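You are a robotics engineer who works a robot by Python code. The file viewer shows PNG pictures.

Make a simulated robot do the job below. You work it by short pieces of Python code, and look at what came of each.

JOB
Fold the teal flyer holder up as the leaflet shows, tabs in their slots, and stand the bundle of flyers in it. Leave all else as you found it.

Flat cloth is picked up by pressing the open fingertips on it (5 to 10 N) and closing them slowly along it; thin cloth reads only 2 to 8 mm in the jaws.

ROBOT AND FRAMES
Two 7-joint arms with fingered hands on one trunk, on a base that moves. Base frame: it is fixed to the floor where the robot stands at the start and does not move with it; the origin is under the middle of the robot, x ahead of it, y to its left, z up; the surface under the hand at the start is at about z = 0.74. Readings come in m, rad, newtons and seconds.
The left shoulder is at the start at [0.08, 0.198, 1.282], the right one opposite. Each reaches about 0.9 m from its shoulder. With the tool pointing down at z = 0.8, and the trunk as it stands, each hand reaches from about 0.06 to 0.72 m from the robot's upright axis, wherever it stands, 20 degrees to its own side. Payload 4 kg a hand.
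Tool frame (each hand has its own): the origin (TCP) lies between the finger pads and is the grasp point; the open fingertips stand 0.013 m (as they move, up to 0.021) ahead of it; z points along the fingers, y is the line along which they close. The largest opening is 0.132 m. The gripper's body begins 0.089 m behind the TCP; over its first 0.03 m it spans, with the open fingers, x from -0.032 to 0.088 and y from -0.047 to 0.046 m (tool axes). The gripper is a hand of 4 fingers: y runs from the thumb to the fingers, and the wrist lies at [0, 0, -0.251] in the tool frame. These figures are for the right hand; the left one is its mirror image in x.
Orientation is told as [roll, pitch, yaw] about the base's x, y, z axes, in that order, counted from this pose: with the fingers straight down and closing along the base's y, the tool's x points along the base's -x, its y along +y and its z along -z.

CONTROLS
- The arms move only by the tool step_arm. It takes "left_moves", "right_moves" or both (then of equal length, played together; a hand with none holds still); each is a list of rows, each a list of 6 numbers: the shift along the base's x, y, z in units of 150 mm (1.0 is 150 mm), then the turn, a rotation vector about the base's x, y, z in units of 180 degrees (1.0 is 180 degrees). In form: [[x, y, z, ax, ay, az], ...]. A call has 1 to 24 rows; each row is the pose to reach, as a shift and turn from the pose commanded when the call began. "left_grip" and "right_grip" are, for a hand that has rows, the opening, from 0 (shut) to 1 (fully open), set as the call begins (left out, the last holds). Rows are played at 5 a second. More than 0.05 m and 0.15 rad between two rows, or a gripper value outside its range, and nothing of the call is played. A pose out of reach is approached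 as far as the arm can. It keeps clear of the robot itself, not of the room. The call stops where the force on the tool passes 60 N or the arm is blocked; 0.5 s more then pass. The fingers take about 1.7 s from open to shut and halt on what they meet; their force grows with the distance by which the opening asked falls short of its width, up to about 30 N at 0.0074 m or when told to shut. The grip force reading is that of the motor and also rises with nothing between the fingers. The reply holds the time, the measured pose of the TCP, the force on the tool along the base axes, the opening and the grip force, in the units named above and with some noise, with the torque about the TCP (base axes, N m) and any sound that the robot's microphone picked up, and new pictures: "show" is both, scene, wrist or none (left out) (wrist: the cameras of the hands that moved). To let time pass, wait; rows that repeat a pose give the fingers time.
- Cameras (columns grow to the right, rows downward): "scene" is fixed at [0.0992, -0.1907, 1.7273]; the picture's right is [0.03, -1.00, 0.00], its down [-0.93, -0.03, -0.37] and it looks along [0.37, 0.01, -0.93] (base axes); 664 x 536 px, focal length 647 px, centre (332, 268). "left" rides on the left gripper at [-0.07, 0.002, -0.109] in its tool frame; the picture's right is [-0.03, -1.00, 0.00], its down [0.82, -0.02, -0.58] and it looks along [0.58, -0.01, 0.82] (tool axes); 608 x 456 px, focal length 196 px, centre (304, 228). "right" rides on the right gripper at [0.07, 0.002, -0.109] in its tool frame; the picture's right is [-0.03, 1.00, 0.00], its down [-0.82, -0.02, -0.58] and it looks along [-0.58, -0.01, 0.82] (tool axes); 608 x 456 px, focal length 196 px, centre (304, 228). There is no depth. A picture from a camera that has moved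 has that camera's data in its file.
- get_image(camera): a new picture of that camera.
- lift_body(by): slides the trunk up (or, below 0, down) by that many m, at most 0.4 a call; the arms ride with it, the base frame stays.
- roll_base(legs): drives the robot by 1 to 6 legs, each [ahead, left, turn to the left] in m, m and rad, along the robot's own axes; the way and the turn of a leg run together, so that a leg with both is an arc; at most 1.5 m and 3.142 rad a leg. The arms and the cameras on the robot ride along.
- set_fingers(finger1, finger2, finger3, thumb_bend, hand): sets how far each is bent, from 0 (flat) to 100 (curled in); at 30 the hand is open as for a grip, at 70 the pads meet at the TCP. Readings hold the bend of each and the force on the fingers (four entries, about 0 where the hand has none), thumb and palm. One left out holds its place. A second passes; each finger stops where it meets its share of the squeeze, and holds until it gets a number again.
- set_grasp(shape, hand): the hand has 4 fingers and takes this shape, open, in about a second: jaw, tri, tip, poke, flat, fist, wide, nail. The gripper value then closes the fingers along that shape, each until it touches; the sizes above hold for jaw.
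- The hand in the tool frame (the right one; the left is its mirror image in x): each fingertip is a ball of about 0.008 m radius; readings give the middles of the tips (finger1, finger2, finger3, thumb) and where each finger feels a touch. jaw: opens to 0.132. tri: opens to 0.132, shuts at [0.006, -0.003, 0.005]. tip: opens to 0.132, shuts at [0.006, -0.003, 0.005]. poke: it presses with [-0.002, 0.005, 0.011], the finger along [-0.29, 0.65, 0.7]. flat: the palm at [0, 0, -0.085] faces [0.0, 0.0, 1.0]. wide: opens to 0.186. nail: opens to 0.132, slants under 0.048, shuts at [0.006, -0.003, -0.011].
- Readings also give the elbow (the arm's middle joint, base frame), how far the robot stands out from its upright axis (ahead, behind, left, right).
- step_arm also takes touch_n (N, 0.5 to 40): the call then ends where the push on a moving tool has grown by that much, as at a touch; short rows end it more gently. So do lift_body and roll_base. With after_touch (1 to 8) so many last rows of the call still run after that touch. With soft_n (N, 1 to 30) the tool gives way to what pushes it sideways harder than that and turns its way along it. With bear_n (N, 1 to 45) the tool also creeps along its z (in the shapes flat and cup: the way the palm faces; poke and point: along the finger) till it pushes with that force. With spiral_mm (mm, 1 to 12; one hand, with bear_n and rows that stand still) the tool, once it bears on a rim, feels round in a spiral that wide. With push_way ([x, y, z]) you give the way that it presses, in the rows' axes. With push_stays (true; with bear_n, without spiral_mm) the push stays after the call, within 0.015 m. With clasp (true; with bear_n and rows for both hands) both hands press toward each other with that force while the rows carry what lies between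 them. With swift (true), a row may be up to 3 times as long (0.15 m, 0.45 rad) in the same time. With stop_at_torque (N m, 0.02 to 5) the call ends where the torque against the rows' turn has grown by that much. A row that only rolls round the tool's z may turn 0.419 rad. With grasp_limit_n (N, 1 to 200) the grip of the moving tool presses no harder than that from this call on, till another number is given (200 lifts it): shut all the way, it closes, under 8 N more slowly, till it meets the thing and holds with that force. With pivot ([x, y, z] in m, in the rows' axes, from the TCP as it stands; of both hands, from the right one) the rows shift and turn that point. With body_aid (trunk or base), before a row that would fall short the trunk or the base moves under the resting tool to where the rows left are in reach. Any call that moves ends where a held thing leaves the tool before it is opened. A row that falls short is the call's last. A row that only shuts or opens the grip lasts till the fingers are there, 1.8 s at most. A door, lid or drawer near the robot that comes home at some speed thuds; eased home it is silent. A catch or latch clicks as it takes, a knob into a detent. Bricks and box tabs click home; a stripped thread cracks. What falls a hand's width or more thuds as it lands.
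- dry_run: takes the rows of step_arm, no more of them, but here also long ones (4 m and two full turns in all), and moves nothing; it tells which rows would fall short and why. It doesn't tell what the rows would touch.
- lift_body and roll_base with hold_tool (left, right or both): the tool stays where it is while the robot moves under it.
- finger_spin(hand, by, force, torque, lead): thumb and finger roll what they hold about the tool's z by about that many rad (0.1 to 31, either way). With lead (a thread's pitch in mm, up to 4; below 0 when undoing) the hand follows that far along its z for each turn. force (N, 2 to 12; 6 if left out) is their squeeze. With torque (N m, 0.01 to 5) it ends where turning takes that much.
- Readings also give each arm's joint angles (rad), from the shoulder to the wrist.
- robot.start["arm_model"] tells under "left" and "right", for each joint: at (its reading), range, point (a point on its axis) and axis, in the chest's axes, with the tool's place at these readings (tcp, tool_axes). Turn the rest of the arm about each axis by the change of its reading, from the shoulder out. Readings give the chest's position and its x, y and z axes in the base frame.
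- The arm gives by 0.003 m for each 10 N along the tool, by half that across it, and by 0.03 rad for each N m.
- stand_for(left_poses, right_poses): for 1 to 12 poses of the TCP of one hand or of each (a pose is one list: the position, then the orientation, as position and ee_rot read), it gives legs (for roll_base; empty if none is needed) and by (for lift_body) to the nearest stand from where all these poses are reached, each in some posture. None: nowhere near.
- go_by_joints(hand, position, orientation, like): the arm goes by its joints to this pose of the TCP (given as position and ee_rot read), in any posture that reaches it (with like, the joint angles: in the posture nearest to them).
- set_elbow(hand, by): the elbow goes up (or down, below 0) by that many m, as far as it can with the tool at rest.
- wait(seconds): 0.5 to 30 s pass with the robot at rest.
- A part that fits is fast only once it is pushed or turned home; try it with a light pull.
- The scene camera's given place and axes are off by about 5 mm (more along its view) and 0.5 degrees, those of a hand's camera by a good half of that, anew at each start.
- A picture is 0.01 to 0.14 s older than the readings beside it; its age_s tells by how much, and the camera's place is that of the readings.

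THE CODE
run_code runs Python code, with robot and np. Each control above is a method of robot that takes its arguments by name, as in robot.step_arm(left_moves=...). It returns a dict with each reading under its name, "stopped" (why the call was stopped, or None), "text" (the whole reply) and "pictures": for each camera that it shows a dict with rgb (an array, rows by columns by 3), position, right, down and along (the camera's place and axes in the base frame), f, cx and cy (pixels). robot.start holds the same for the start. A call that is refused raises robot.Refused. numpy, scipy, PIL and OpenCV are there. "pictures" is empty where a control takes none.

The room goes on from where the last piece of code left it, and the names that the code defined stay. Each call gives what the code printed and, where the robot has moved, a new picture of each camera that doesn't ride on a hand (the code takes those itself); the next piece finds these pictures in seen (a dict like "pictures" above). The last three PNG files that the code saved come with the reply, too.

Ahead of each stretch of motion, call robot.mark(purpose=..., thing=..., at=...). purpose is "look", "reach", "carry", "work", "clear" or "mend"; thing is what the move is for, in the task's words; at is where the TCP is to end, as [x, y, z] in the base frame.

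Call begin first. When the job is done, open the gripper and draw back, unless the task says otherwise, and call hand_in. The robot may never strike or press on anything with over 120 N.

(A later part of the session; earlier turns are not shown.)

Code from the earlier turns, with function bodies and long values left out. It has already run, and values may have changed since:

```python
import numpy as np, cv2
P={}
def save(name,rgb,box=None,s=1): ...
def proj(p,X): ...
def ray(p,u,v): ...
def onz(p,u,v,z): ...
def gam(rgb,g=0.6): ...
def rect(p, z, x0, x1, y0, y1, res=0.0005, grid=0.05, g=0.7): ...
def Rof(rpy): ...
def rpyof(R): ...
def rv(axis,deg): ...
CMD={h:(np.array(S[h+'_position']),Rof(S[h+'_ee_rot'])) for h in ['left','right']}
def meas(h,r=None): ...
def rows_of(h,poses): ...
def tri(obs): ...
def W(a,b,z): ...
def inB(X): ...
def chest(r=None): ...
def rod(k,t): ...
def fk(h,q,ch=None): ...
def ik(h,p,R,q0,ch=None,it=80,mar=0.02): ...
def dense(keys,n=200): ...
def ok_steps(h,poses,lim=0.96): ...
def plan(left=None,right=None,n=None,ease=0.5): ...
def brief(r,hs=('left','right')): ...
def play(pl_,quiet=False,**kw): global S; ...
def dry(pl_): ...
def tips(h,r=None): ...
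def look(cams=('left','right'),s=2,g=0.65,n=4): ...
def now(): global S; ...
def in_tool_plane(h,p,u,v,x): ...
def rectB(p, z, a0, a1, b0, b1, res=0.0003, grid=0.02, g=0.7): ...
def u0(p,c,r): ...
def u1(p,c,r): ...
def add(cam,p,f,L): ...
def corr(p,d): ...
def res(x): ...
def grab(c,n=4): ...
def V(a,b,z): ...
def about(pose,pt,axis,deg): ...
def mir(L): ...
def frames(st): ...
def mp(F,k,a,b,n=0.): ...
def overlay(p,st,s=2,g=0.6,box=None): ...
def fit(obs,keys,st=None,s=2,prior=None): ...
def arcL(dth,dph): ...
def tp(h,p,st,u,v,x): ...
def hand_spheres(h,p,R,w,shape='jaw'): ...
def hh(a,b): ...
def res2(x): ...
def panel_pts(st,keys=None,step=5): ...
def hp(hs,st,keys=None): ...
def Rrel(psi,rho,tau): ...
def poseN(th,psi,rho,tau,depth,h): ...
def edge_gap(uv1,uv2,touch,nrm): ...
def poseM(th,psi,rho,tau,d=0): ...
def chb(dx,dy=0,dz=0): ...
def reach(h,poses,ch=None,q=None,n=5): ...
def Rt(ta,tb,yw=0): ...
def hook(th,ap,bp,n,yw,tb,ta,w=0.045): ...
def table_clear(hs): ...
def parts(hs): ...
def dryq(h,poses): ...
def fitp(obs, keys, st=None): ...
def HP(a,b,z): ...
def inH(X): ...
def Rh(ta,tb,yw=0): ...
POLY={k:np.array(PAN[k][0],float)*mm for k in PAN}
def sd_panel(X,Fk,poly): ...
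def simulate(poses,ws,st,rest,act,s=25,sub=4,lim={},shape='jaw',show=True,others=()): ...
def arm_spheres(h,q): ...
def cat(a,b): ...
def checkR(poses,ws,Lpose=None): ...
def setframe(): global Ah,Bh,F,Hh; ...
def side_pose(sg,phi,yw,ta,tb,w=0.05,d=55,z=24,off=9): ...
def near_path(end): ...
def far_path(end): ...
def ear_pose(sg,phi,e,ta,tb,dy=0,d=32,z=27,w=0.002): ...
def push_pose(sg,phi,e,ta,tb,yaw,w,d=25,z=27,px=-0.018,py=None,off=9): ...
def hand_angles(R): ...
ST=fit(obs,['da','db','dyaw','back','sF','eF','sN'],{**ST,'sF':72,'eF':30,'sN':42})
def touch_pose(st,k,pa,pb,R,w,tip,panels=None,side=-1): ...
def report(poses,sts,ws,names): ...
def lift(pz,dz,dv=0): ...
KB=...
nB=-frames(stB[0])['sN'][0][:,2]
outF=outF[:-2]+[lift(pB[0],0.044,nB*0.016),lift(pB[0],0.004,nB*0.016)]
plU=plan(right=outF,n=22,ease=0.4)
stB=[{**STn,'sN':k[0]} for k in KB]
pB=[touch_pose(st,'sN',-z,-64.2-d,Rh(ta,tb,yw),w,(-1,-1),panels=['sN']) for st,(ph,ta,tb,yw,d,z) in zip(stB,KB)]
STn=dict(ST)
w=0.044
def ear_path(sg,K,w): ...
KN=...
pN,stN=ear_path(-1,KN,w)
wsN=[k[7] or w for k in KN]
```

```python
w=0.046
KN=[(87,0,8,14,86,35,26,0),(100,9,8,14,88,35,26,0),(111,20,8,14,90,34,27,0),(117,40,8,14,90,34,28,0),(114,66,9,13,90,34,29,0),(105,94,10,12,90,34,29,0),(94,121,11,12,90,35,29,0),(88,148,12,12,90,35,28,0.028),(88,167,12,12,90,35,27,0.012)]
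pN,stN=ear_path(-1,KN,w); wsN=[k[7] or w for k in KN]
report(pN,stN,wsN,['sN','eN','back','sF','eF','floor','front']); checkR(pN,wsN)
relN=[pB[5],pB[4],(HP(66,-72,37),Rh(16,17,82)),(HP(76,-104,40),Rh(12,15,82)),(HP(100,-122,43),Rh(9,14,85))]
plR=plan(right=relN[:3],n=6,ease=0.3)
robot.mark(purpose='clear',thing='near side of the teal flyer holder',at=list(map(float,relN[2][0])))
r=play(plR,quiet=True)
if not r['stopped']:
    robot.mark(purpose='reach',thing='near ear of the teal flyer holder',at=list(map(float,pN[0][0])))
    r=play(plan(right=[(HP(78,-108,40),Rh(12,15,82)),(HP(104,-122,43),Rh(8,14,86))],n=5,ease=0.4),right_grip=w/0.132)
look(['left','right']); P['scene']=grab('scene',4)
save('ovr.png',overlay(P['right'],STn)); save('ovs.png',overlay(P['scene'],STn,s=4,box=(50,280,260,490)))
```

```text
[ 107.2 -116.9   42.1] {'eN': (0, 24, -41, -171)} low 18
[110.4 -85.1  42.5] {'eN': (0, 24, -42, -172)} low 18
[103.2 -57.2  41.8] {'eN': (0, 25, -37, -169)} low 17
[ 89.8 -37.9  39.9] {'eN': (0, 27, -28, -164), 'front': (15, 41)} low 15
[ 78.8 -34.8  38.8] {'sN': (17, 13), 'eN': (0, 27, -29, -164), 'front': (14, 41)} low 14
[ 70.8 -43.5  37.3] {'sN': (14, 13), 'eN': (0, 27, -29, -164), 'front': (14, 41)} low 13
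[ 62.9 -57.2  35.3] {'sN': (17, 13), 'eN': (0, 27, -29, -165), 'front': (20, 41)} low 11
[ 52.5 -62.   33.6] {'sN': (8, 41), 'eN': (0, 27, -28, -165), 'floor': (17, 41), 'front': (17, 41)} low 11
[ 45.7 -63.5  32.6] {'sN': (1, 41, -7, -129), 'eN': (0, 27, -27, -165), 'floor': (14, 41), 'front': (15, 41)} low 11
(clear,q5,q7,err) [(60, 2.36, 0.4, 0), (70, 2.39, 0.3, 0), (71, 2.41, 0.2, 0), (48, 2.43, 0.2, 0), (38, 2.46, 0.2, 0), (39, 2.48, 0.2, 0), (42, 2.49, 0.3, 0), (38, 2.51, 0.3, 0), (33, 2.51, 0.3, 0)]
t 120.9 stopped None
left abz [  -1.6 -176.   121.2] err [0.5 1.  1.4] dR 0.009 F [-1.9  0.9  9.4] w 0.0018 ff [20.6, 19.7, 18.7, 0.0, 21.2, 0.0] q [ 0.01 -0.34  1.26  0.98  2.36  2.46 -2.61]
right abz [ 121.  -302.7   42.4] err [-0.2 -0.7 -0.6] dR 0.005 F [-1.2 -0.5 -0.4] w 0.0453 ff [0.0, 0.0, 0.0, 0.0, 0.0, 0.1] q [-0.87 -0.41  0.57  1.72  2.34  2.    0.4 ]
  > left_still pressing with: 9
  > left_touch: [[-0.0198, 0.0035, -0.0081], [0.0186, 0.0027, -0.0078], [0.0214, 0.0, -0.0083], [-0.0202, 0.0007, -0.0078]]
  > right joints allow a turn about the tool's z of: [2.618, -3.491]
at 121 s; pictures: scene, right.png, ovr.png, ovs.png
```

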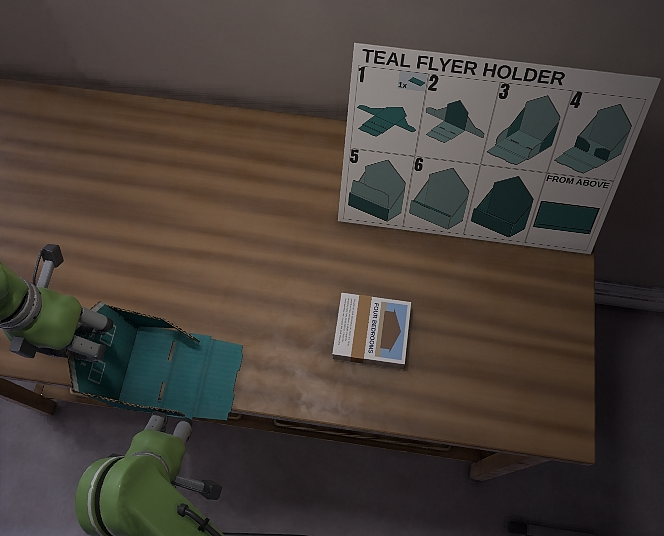

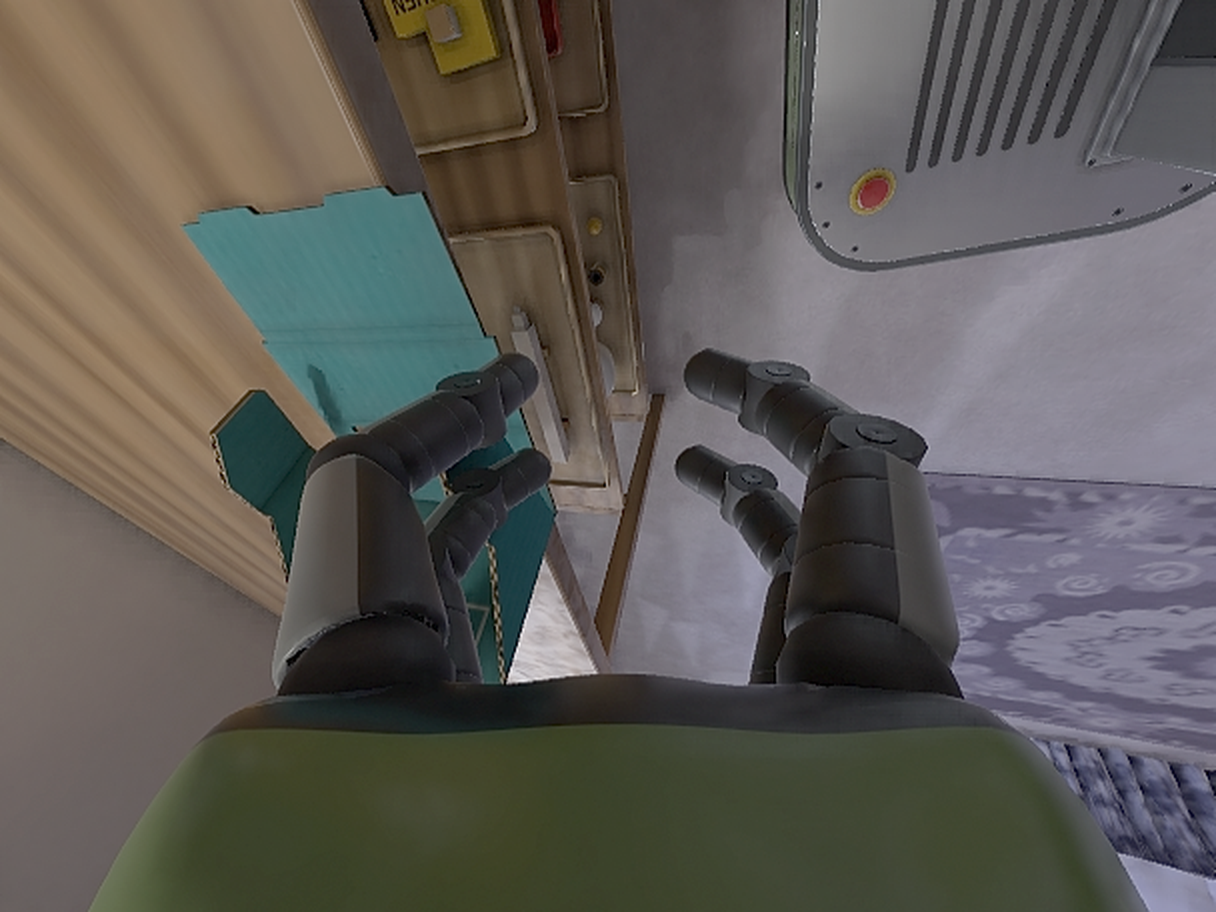

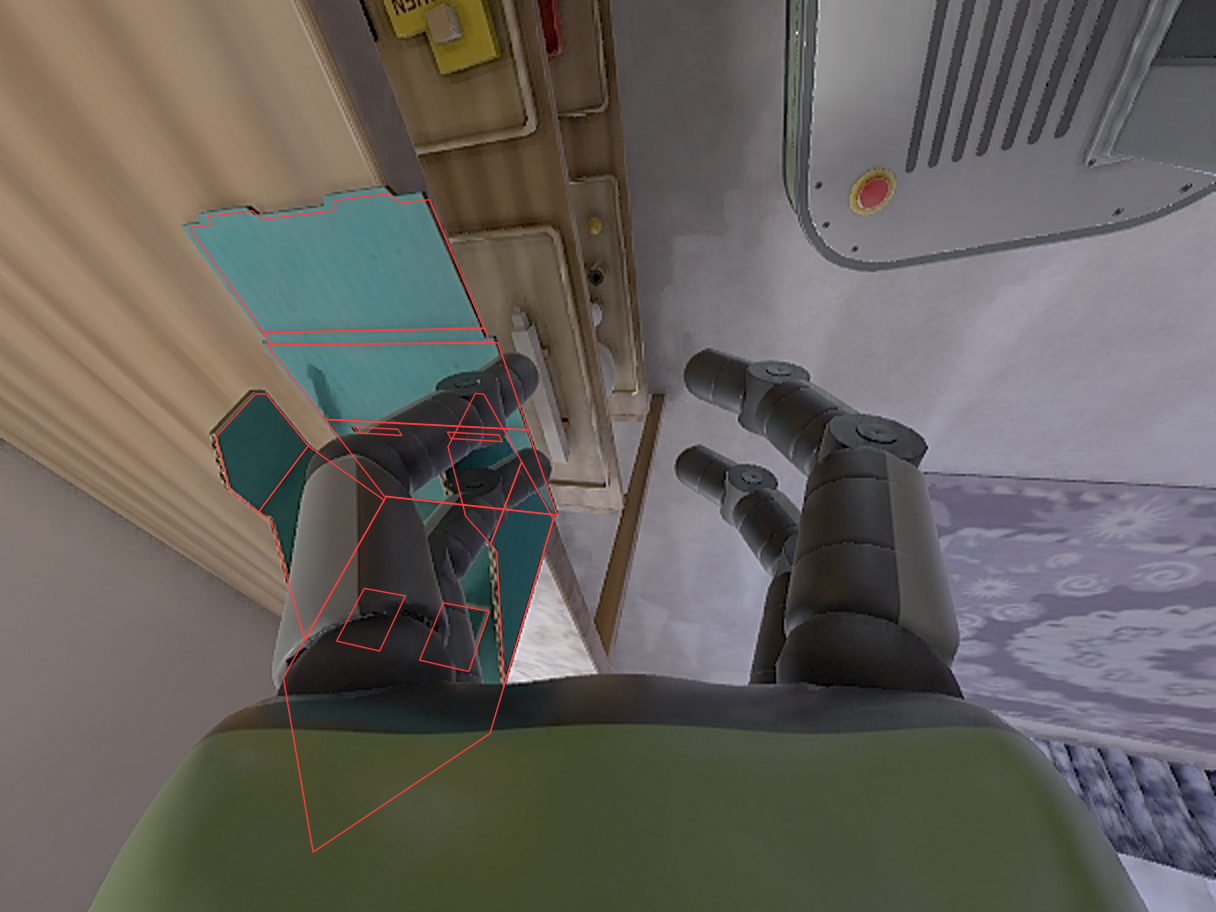

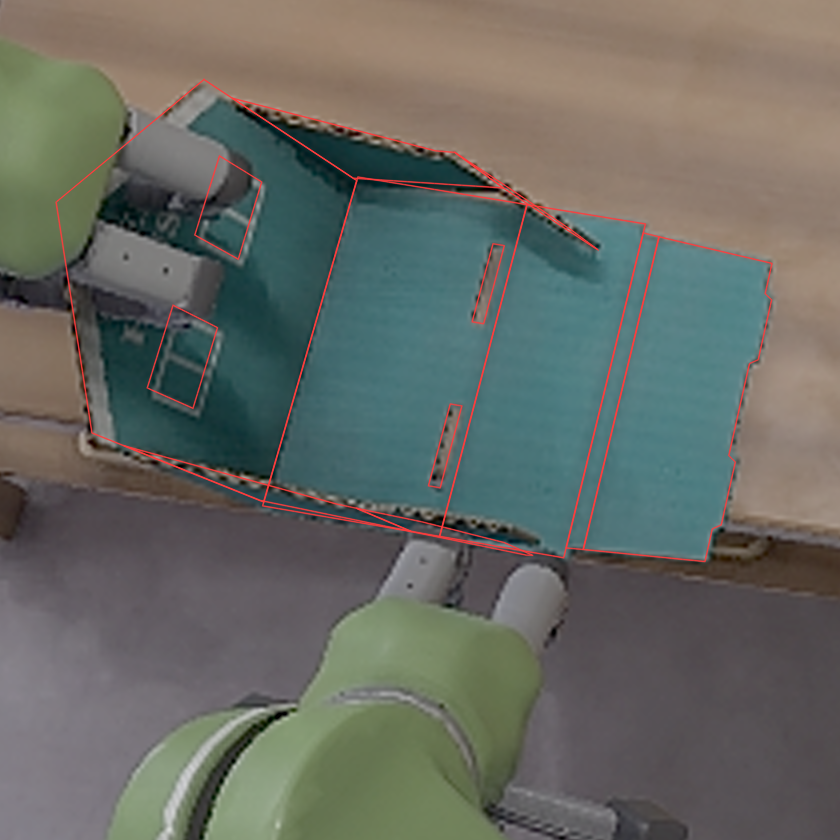

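```python
robot.mark(purpose='work',thing='near ear of the teal flyer holder',at=list(map(float,pN[-1][0])))
r=play(plan(right=pN[:7],n=14,ease=0.5))
look(['left','right'])
save('ovr.png',overlay(P['right'],stN[6]))
```

```text
t 124.1 stopped None
left abz [  -1.7 -176.1  120.9] err [0.4 0.8 1.1] dR 0.009 F [-1.5  0.6  8.1] w 0.002 ff [19.3, 20.8, 18.0, 0.1, 21.9, 0.1] q [ 0.01 -0.35  1.26  0.98  2.36  2.46 -2.61]
right abz [  82.5 -236.7   34. ] err [-0.1 -1.2 -1.3] dR 0.008 F [0.9 0.1 0.1] w 0.0454 ff [0.0, 0.1, 0.3, 0.1, 0.0, 0.0] q [-0.74 -0.18  0.52  1.5   2.48  1.91  0.28]
  > left_still pressing with: 9
  > left_touch: [[-0.0186, 0.0028, -0.0089], [0.0194, 0.0033, -0.0079], [0.0199, 0.0002, -0.0082], [-0.0134, -0.0002, -0.0073]]
  > right_touch: [-, -, [-0.0247, -0.0511, -0.007], -]
  > right joints allow a turn about the tool's z of: [2.618, -3.316]
at 124 s; pictures: scene, left.png, right.png, ovr.png
```

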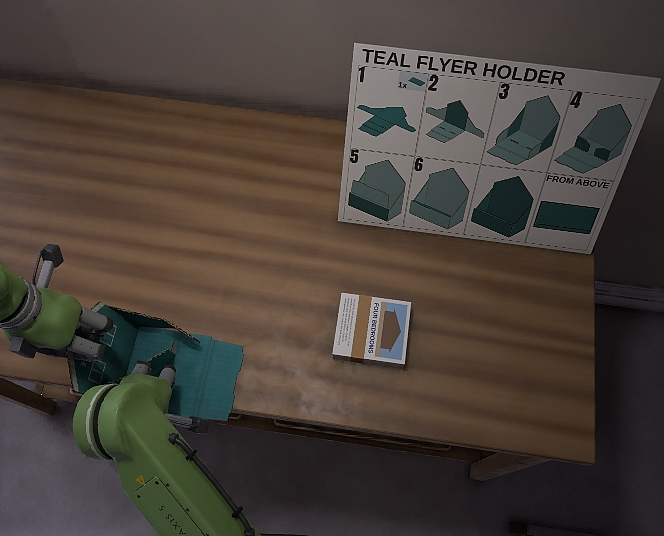

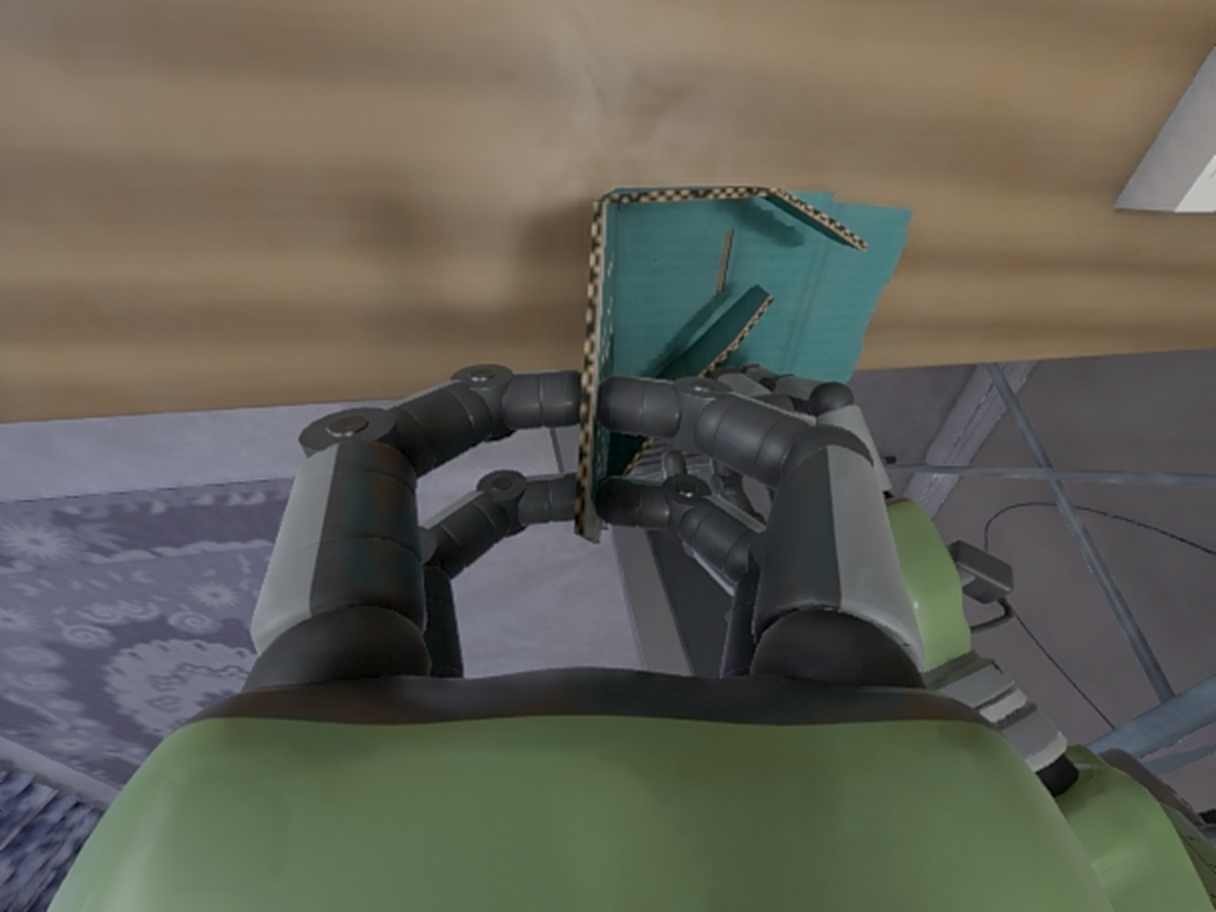

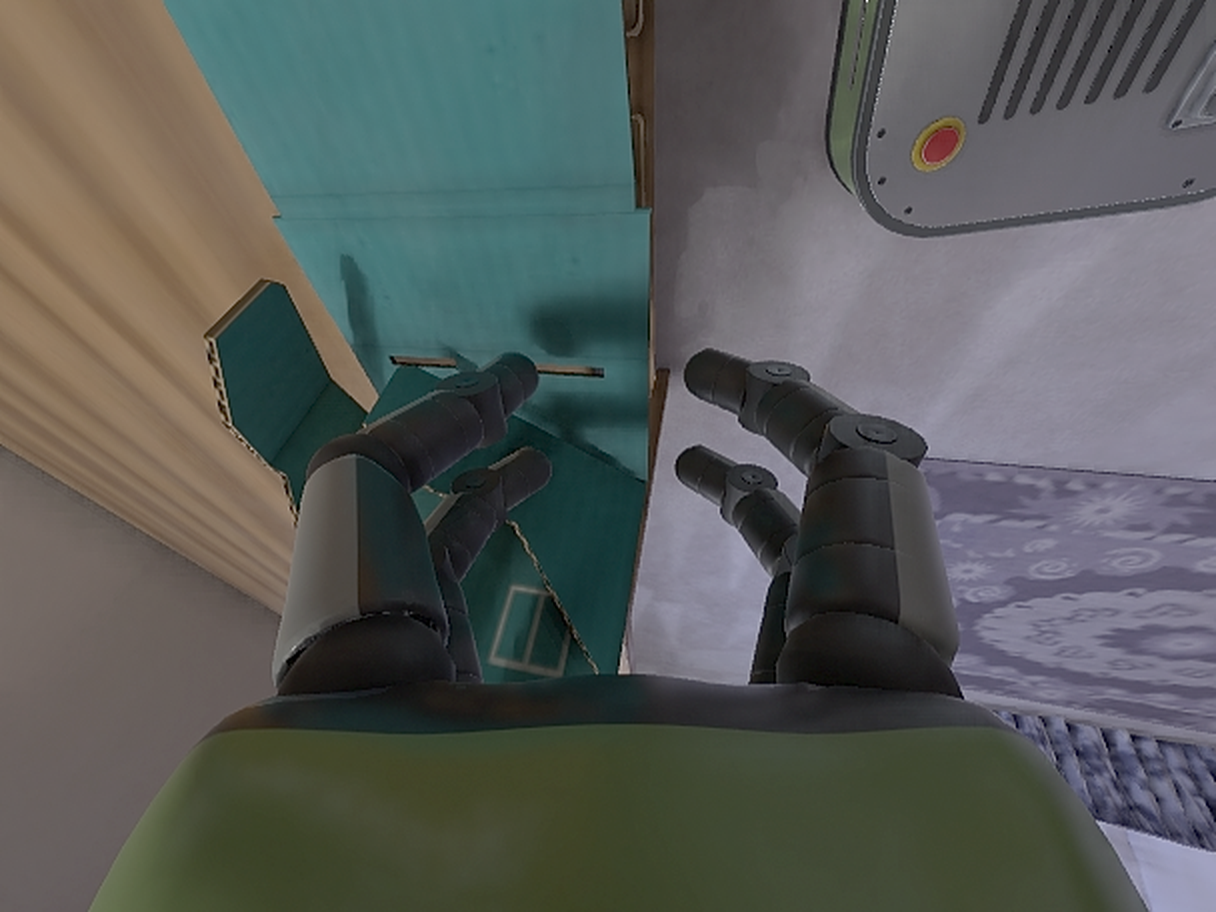

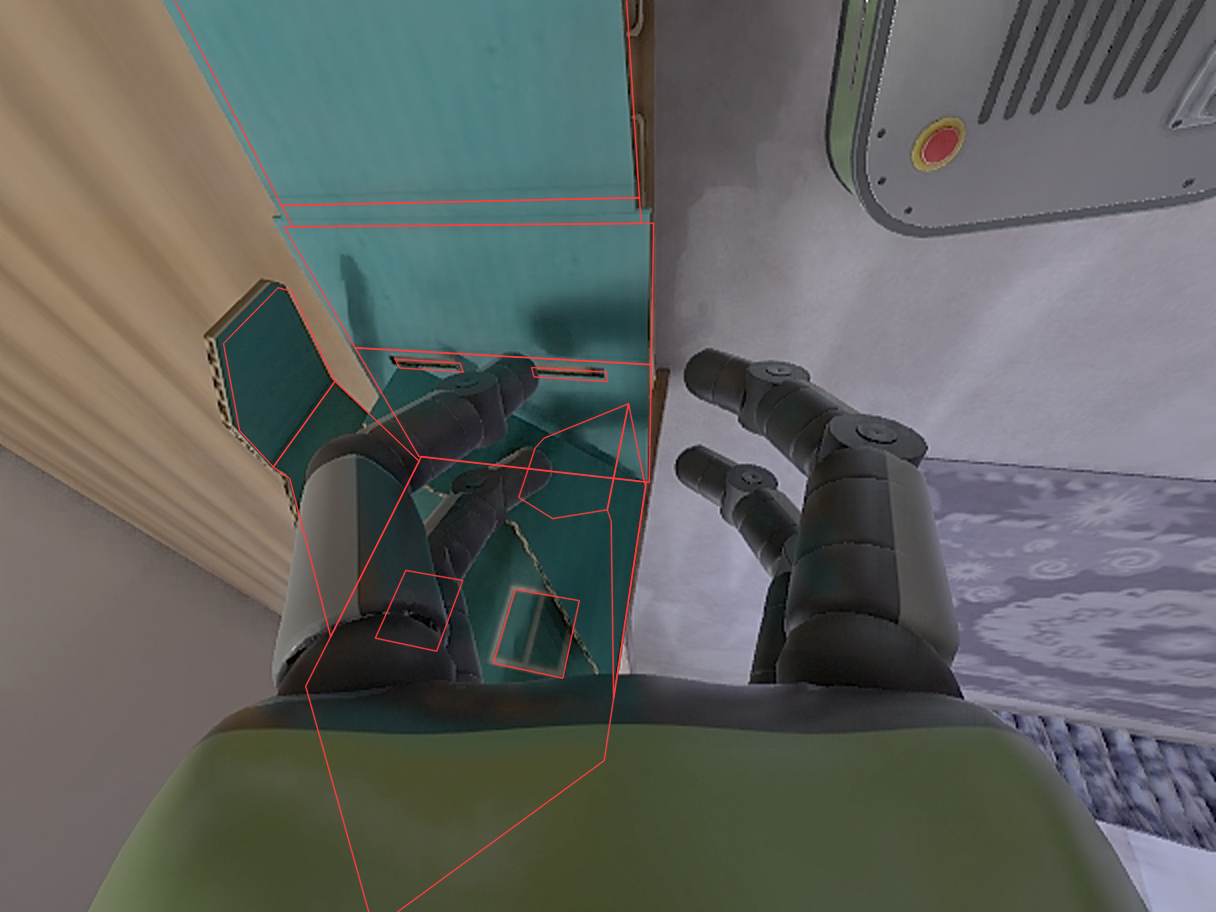

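```python
ST.update(sN=88.,eN=4.,da=23.); setframe(); STn=dict(ST)
KP=[(88,4,14),(90,25,8),(92,50,0),(93,75,-8),(93,98,-15),(92,116,-20)]
eP=[ear_pose(-1,ph,e,8,16,dy,d=33,z=27) for ph,e,dy in KP]
report([e[0] for e in eP],[e[1] for e in eP],[0.003]*9,['sN','eN','back','sF','eF','floor','front']); checkR([e[0] for e in eP],[0.003]*9)
print([hand_angles(e[0][1]) for e in eP])
g0=eP[0][0]
way=[(HP(100,-62,40),Rh(10,13,92)),(HP(142,-68,47),Rh(8,15,98)),(HP(132,-64,48),Rh(8,16,104)),g0]
plU=plan(right=way,n=9)
report(plU['right'],[STn]*20,[0.046]*20,['sN','eN','eF'])
```

```text
[108.7 -61.9  51.7] {'eN': (0, 27, -30, -162)} low 33
[103.7 -42.2  52.7] {'eN': (0, 13, -23, -163)} low 35
[ 90.5 -23.6  52.4] {'eN': (0, 27, -31, -163)} low 33
[ 72.5 -13.6  51. ] {'eN': (0, 13, -23, -161)} low 31
[ 54.8 -12.5  49.2] {'sN': (15, 21), 'eN': (0, 27, -30, -165)} low 28
[ 42.2 -17.   47.8] {'sN': (3, 20), 'eN': (0, 27, -30, -166), 'back': (18, 47)} low 27
(clear,q5,q7,err) [(73, 2.38, -0.1, 0), (60, 2.4, -0.4, 0), (42, 2.42, -0.7, 0), (26, 2.43, -1.0, 0), (7, 2.43, -1.2, 0), (-3, 2.43, -1.4, 0)]
[array([  8.,  16., 106.]), array([  8.,  16., 123.]), array([  8.,  16., 142.]), array([  8.,  16., 160.]), array([  8.,  16., 176.]), array([  8.,  16., 188.])]
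[ 72.  -58.4  36.4] {'sN': (13, 13), 'eN': (13, 41)} low 12
[ 86.1 -60.2  38.1] {'sN': (15, 13), 'eN': (14, 13)} low 14
[103.1 -62.4  40.4] {'eN': (18, 13)} low 16
[126.8 -65.8  44.1] {'eN': (20, 27)} low 19
[141.9 -68.   46.9] {'eN': (18, 27)} low 22
[139.1 -66.6  47.5] {'eN': (17, 27)} low 22
[132.4 -64.1  48. ] {'eN': (18, 27)} low 23
[121.  -62.7  49.6] {'eN': (19, 27)} low 25
[108.7 -61.9  51.7] {'eN': (18, 41)} low 27
at 124 s; pictures: none, as the robot has not moved
```

```python
KP=[(88,4,12,8,16),(90,25,6,8,16),(92,50,0,10,16),(93,75,-8,14,16),(93,98,-15,18,15),(92,116,-20,21,15)]
eP=[ear_pose(-1,ph,e,ta,tb,dy,d=34,z=27) for ph,e,dy,ta,tb in KP]
report([e[0] for e in eP],[e[1] for e in eP],[0.003]*9,['sN','eN','back','sF','eF','floor','front']); checkR([e[0] for e in eP],[0.003]*9)
g0=eP[0][0]
robot.mark(purpose='mend',thing='near ear of the teal flyer holder',at=list(map(float,g0[0])))
r=play(plan(right=[(HP(100,-62,40),Rh(10,13,92)),(HP(141,-68,47),Rh(8,15,98))],n=6,ease=0.6),quiet=True)
r=play(plan(right=[g0],n=4,ease=0.7),right_grip=0.018/0.132)
look(['left','right'])
save('ovr.png',overlay(P['right'],STn))
```

```text
[109.8 -62.5  51.7] {'eN': (0, 13, -24, -165)} low 33
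[104.9 -42.3  52.7] {'eN': (0, 13, -23, -164)} low 35
[ 91.3 -22.9  52.1] {'eN': (-1, 13, -23, -163)} low 33
[ 73.6 -12.6  50.2] {'eN': (-1, 13, -22, -162)} low 30
[ 56.2 -11.3  48.3] {'sN': (18, 22), 'eN': (-1, 27, -32, -166)} low 27
[ 43.9 -16.   47.4] {'sN': (8, 21), 'eN': (-1, 27, -32, -166)} low 25
(clear,q5,q7,err) [(74, 2.38, -0.0, 0), (61, 2.4, -0.4, 0), (45, 2.46, -0.7, 0), (34, 2.56, -1.0, 0), (26, 2.66, -1.2, 0), (15, 2.72, -1.4, 0)]
t 126.9 stopped None
left abz [  -1.8 -176.   120.7] err [0.3 0.9 0.9] dR 0.007 F [-2.8  1.4  9.2] w 0.0022 ff [19.0, 21.1, 17.9, 0.1, 22.1, 0.0] q [ 0.01 -0.34  1.26  0.98  2.36  2.46 -2.61]
right abz [ 128.7 -242.7   52.5] err [-1.6 -0.   0.8] dR 0.009 F [0.1 0.3 0. ] w 0.017 ff [0.0, 0.0, 0.1, 0.0, 0.0, 0.0] q [-0.72 -0.34  0.61  1.63  2.37  1.97 -0.02]
  > left_still pressing with: 9
  > left_touch: [[-0.0191, 0.0023, -0.0086], [0.019, 0.0025, -0.0086], [0.0192, 0.0, -0.0076], [-0.0127, 0.0005, -0.0073]]
  > right joints allow a turn about the tool's z of: [2.967, -3.142]
at 127 s; pictures: scene, left.png, right.png, ovr.png
```

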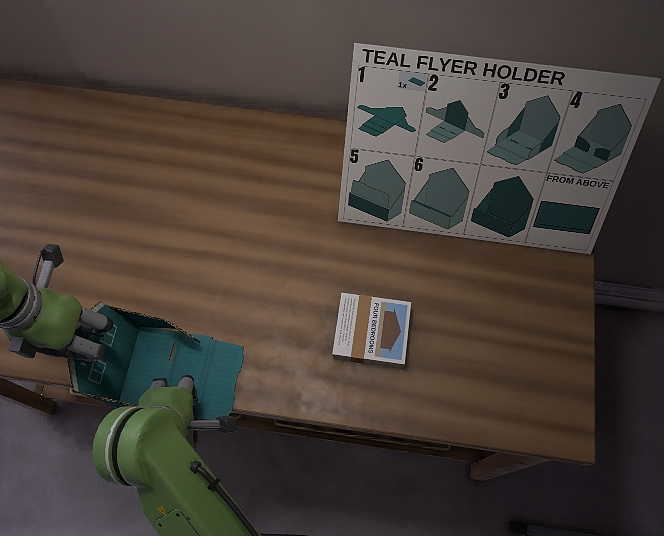

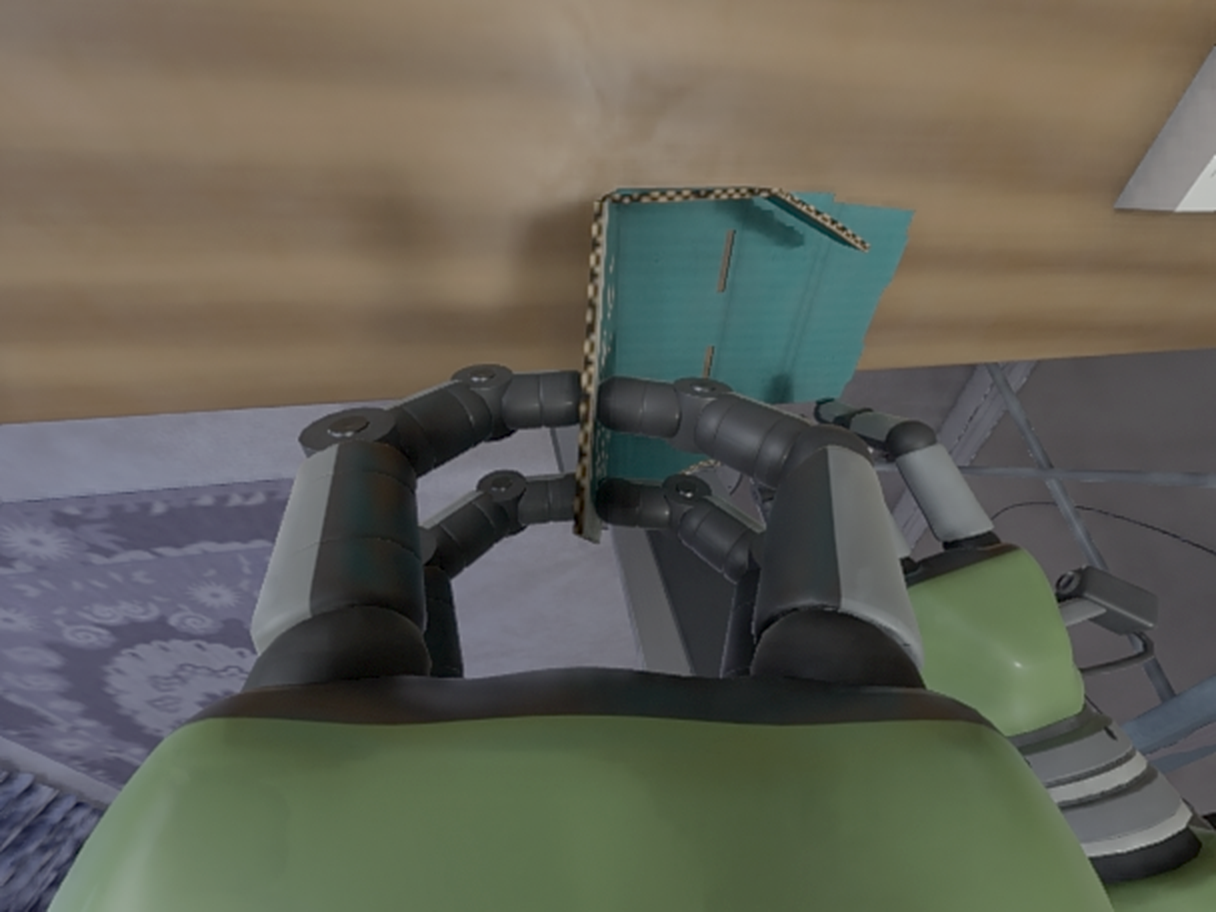

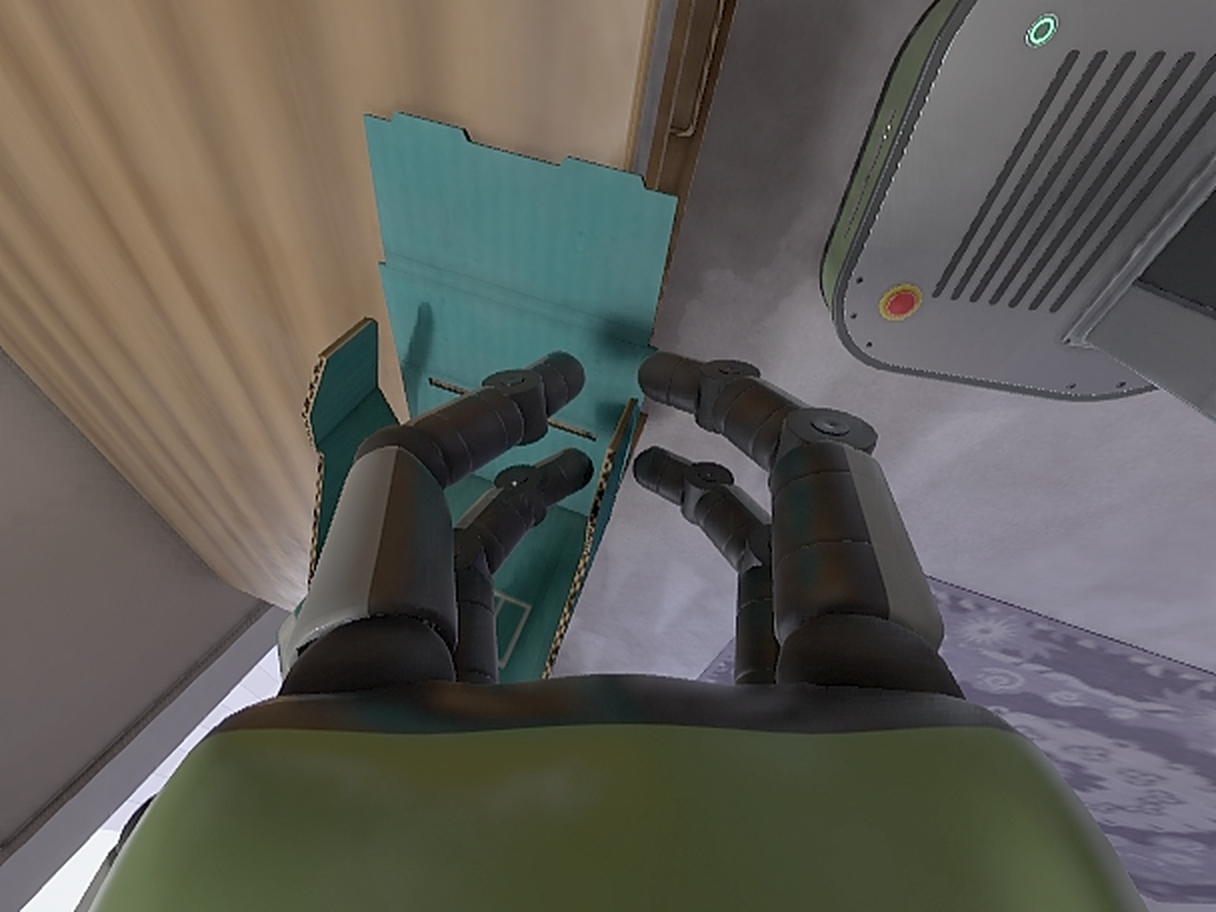

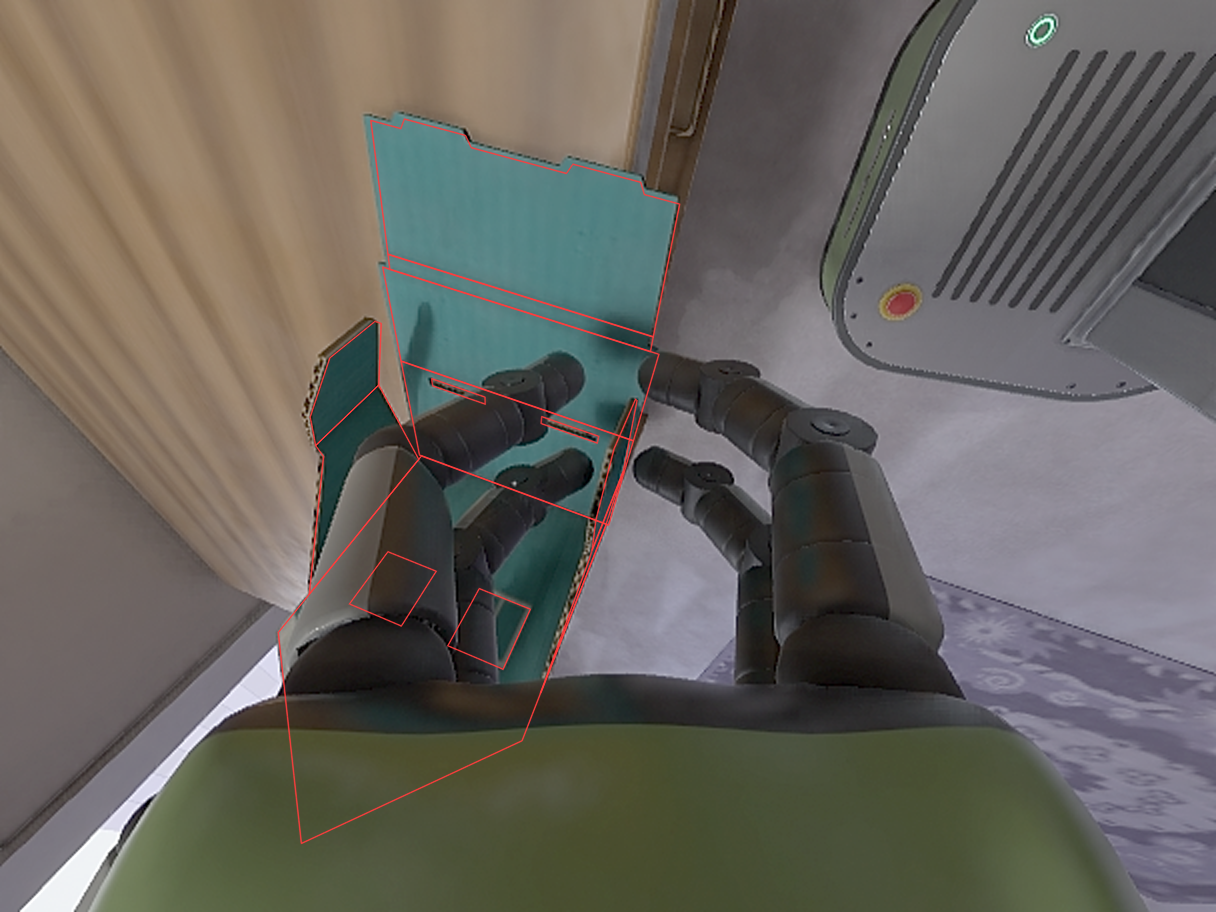

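```python
robot.mark(purpose='work',thing='near ear of the teal flyer holder',at=list(map(float,eP[-1][0][0])))
r=play({'right':[CMD['right']]},right_grip=0.0,grasp_limit_n=9)
if not r['stopped']:
    r=play(plan(right=[e[0] for e in eP[1:]],n=13,ease=0.5))
look(['left','right'])
save('ovr.png',overlay(P['right'],eP[-1][1]))
```

```text
t 128.2 stopped None
left abz [  -1.8 -176.   120.7] err [0.3 0.9 0.9] dR 0.007 F [-1.8  0.4  8.4] w 0.0022 ff [19.3, 20.4, 18.9, 0.1, 20.3, 0.1] q [ 0.01 -0.34  1.26  0.98  2.36  2.45 -2.62]
right abz [ 129.1 -242.9   52.1] err [-1.2 -0.2  0.4] dR 0.009 F [ 0.1  0.8 -0.9] w 0.0 ff [0.1, 6.6, 6.6, 0.1, 0.1, 0.0] q [-0.72 -0.34  0.61  1.63  2.37  1.96 -0.02]
  > left_mean force: [0.3, 2.18, 9.03]
  > left_still pressing with: 9
  > left_touch: [[-0.0194, 0.0038, -0.009], [0.0183, 0.0023, -0.009], [0.0206, 0.0, -0.0084], [-0.0242, -0.0001, -0.0069]]
  > right_mean force: [-0.14, -0.23, 0.08]
  > right_touch: [-, [-0.0166, 0.0029, 0.0071], [-0.0201, -0.0024, 0.0033], -]
  > right joints allow a turn about the tool's z of: [2.967, -3.142]
t 131.3 stopped None
left abz [  -1.  -175.8  121.6] err [1.1 1.2 1.8] dR 0.006 F [-2.   0.1  8.7] w 0.0022 ff [18.4, 20.8, 18.5, 0.0, 21.5, 0.0] q [ 0.01 -0.35  1.26  0.98  2.36  2.45 -2.62]
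right abz [  66.9 -194.2   48.4] err [ 0.7 -0.5  1. ] dR 0.012 F [2.4 0.6 0.8] w 0.0 ff [0.0, 14.5, 11.2, 0.0, 0.0, 0.0] q [-0.64 -0.22  0.61  1.43  2.71  1.65 -1.39]
  > left_still pressing with: 9
  > left_touch: [[-0.0183, 0.0028, -0.0091], [0.0177, 0.003, -0.0077], [0.0198, 0.0, -0.0075], [-0.0242, 0.0002, -0.0072]]
  > right_touch: [-, [-0.0233, 0.0065, 0.0117], [-0.0158, -0.005, 0.0042], -]
  > right joints allow a turn about the tool's z of: [4.363, -1.571]
at 131 s; pictures: scene, left.png, right.png, ovr.png
```

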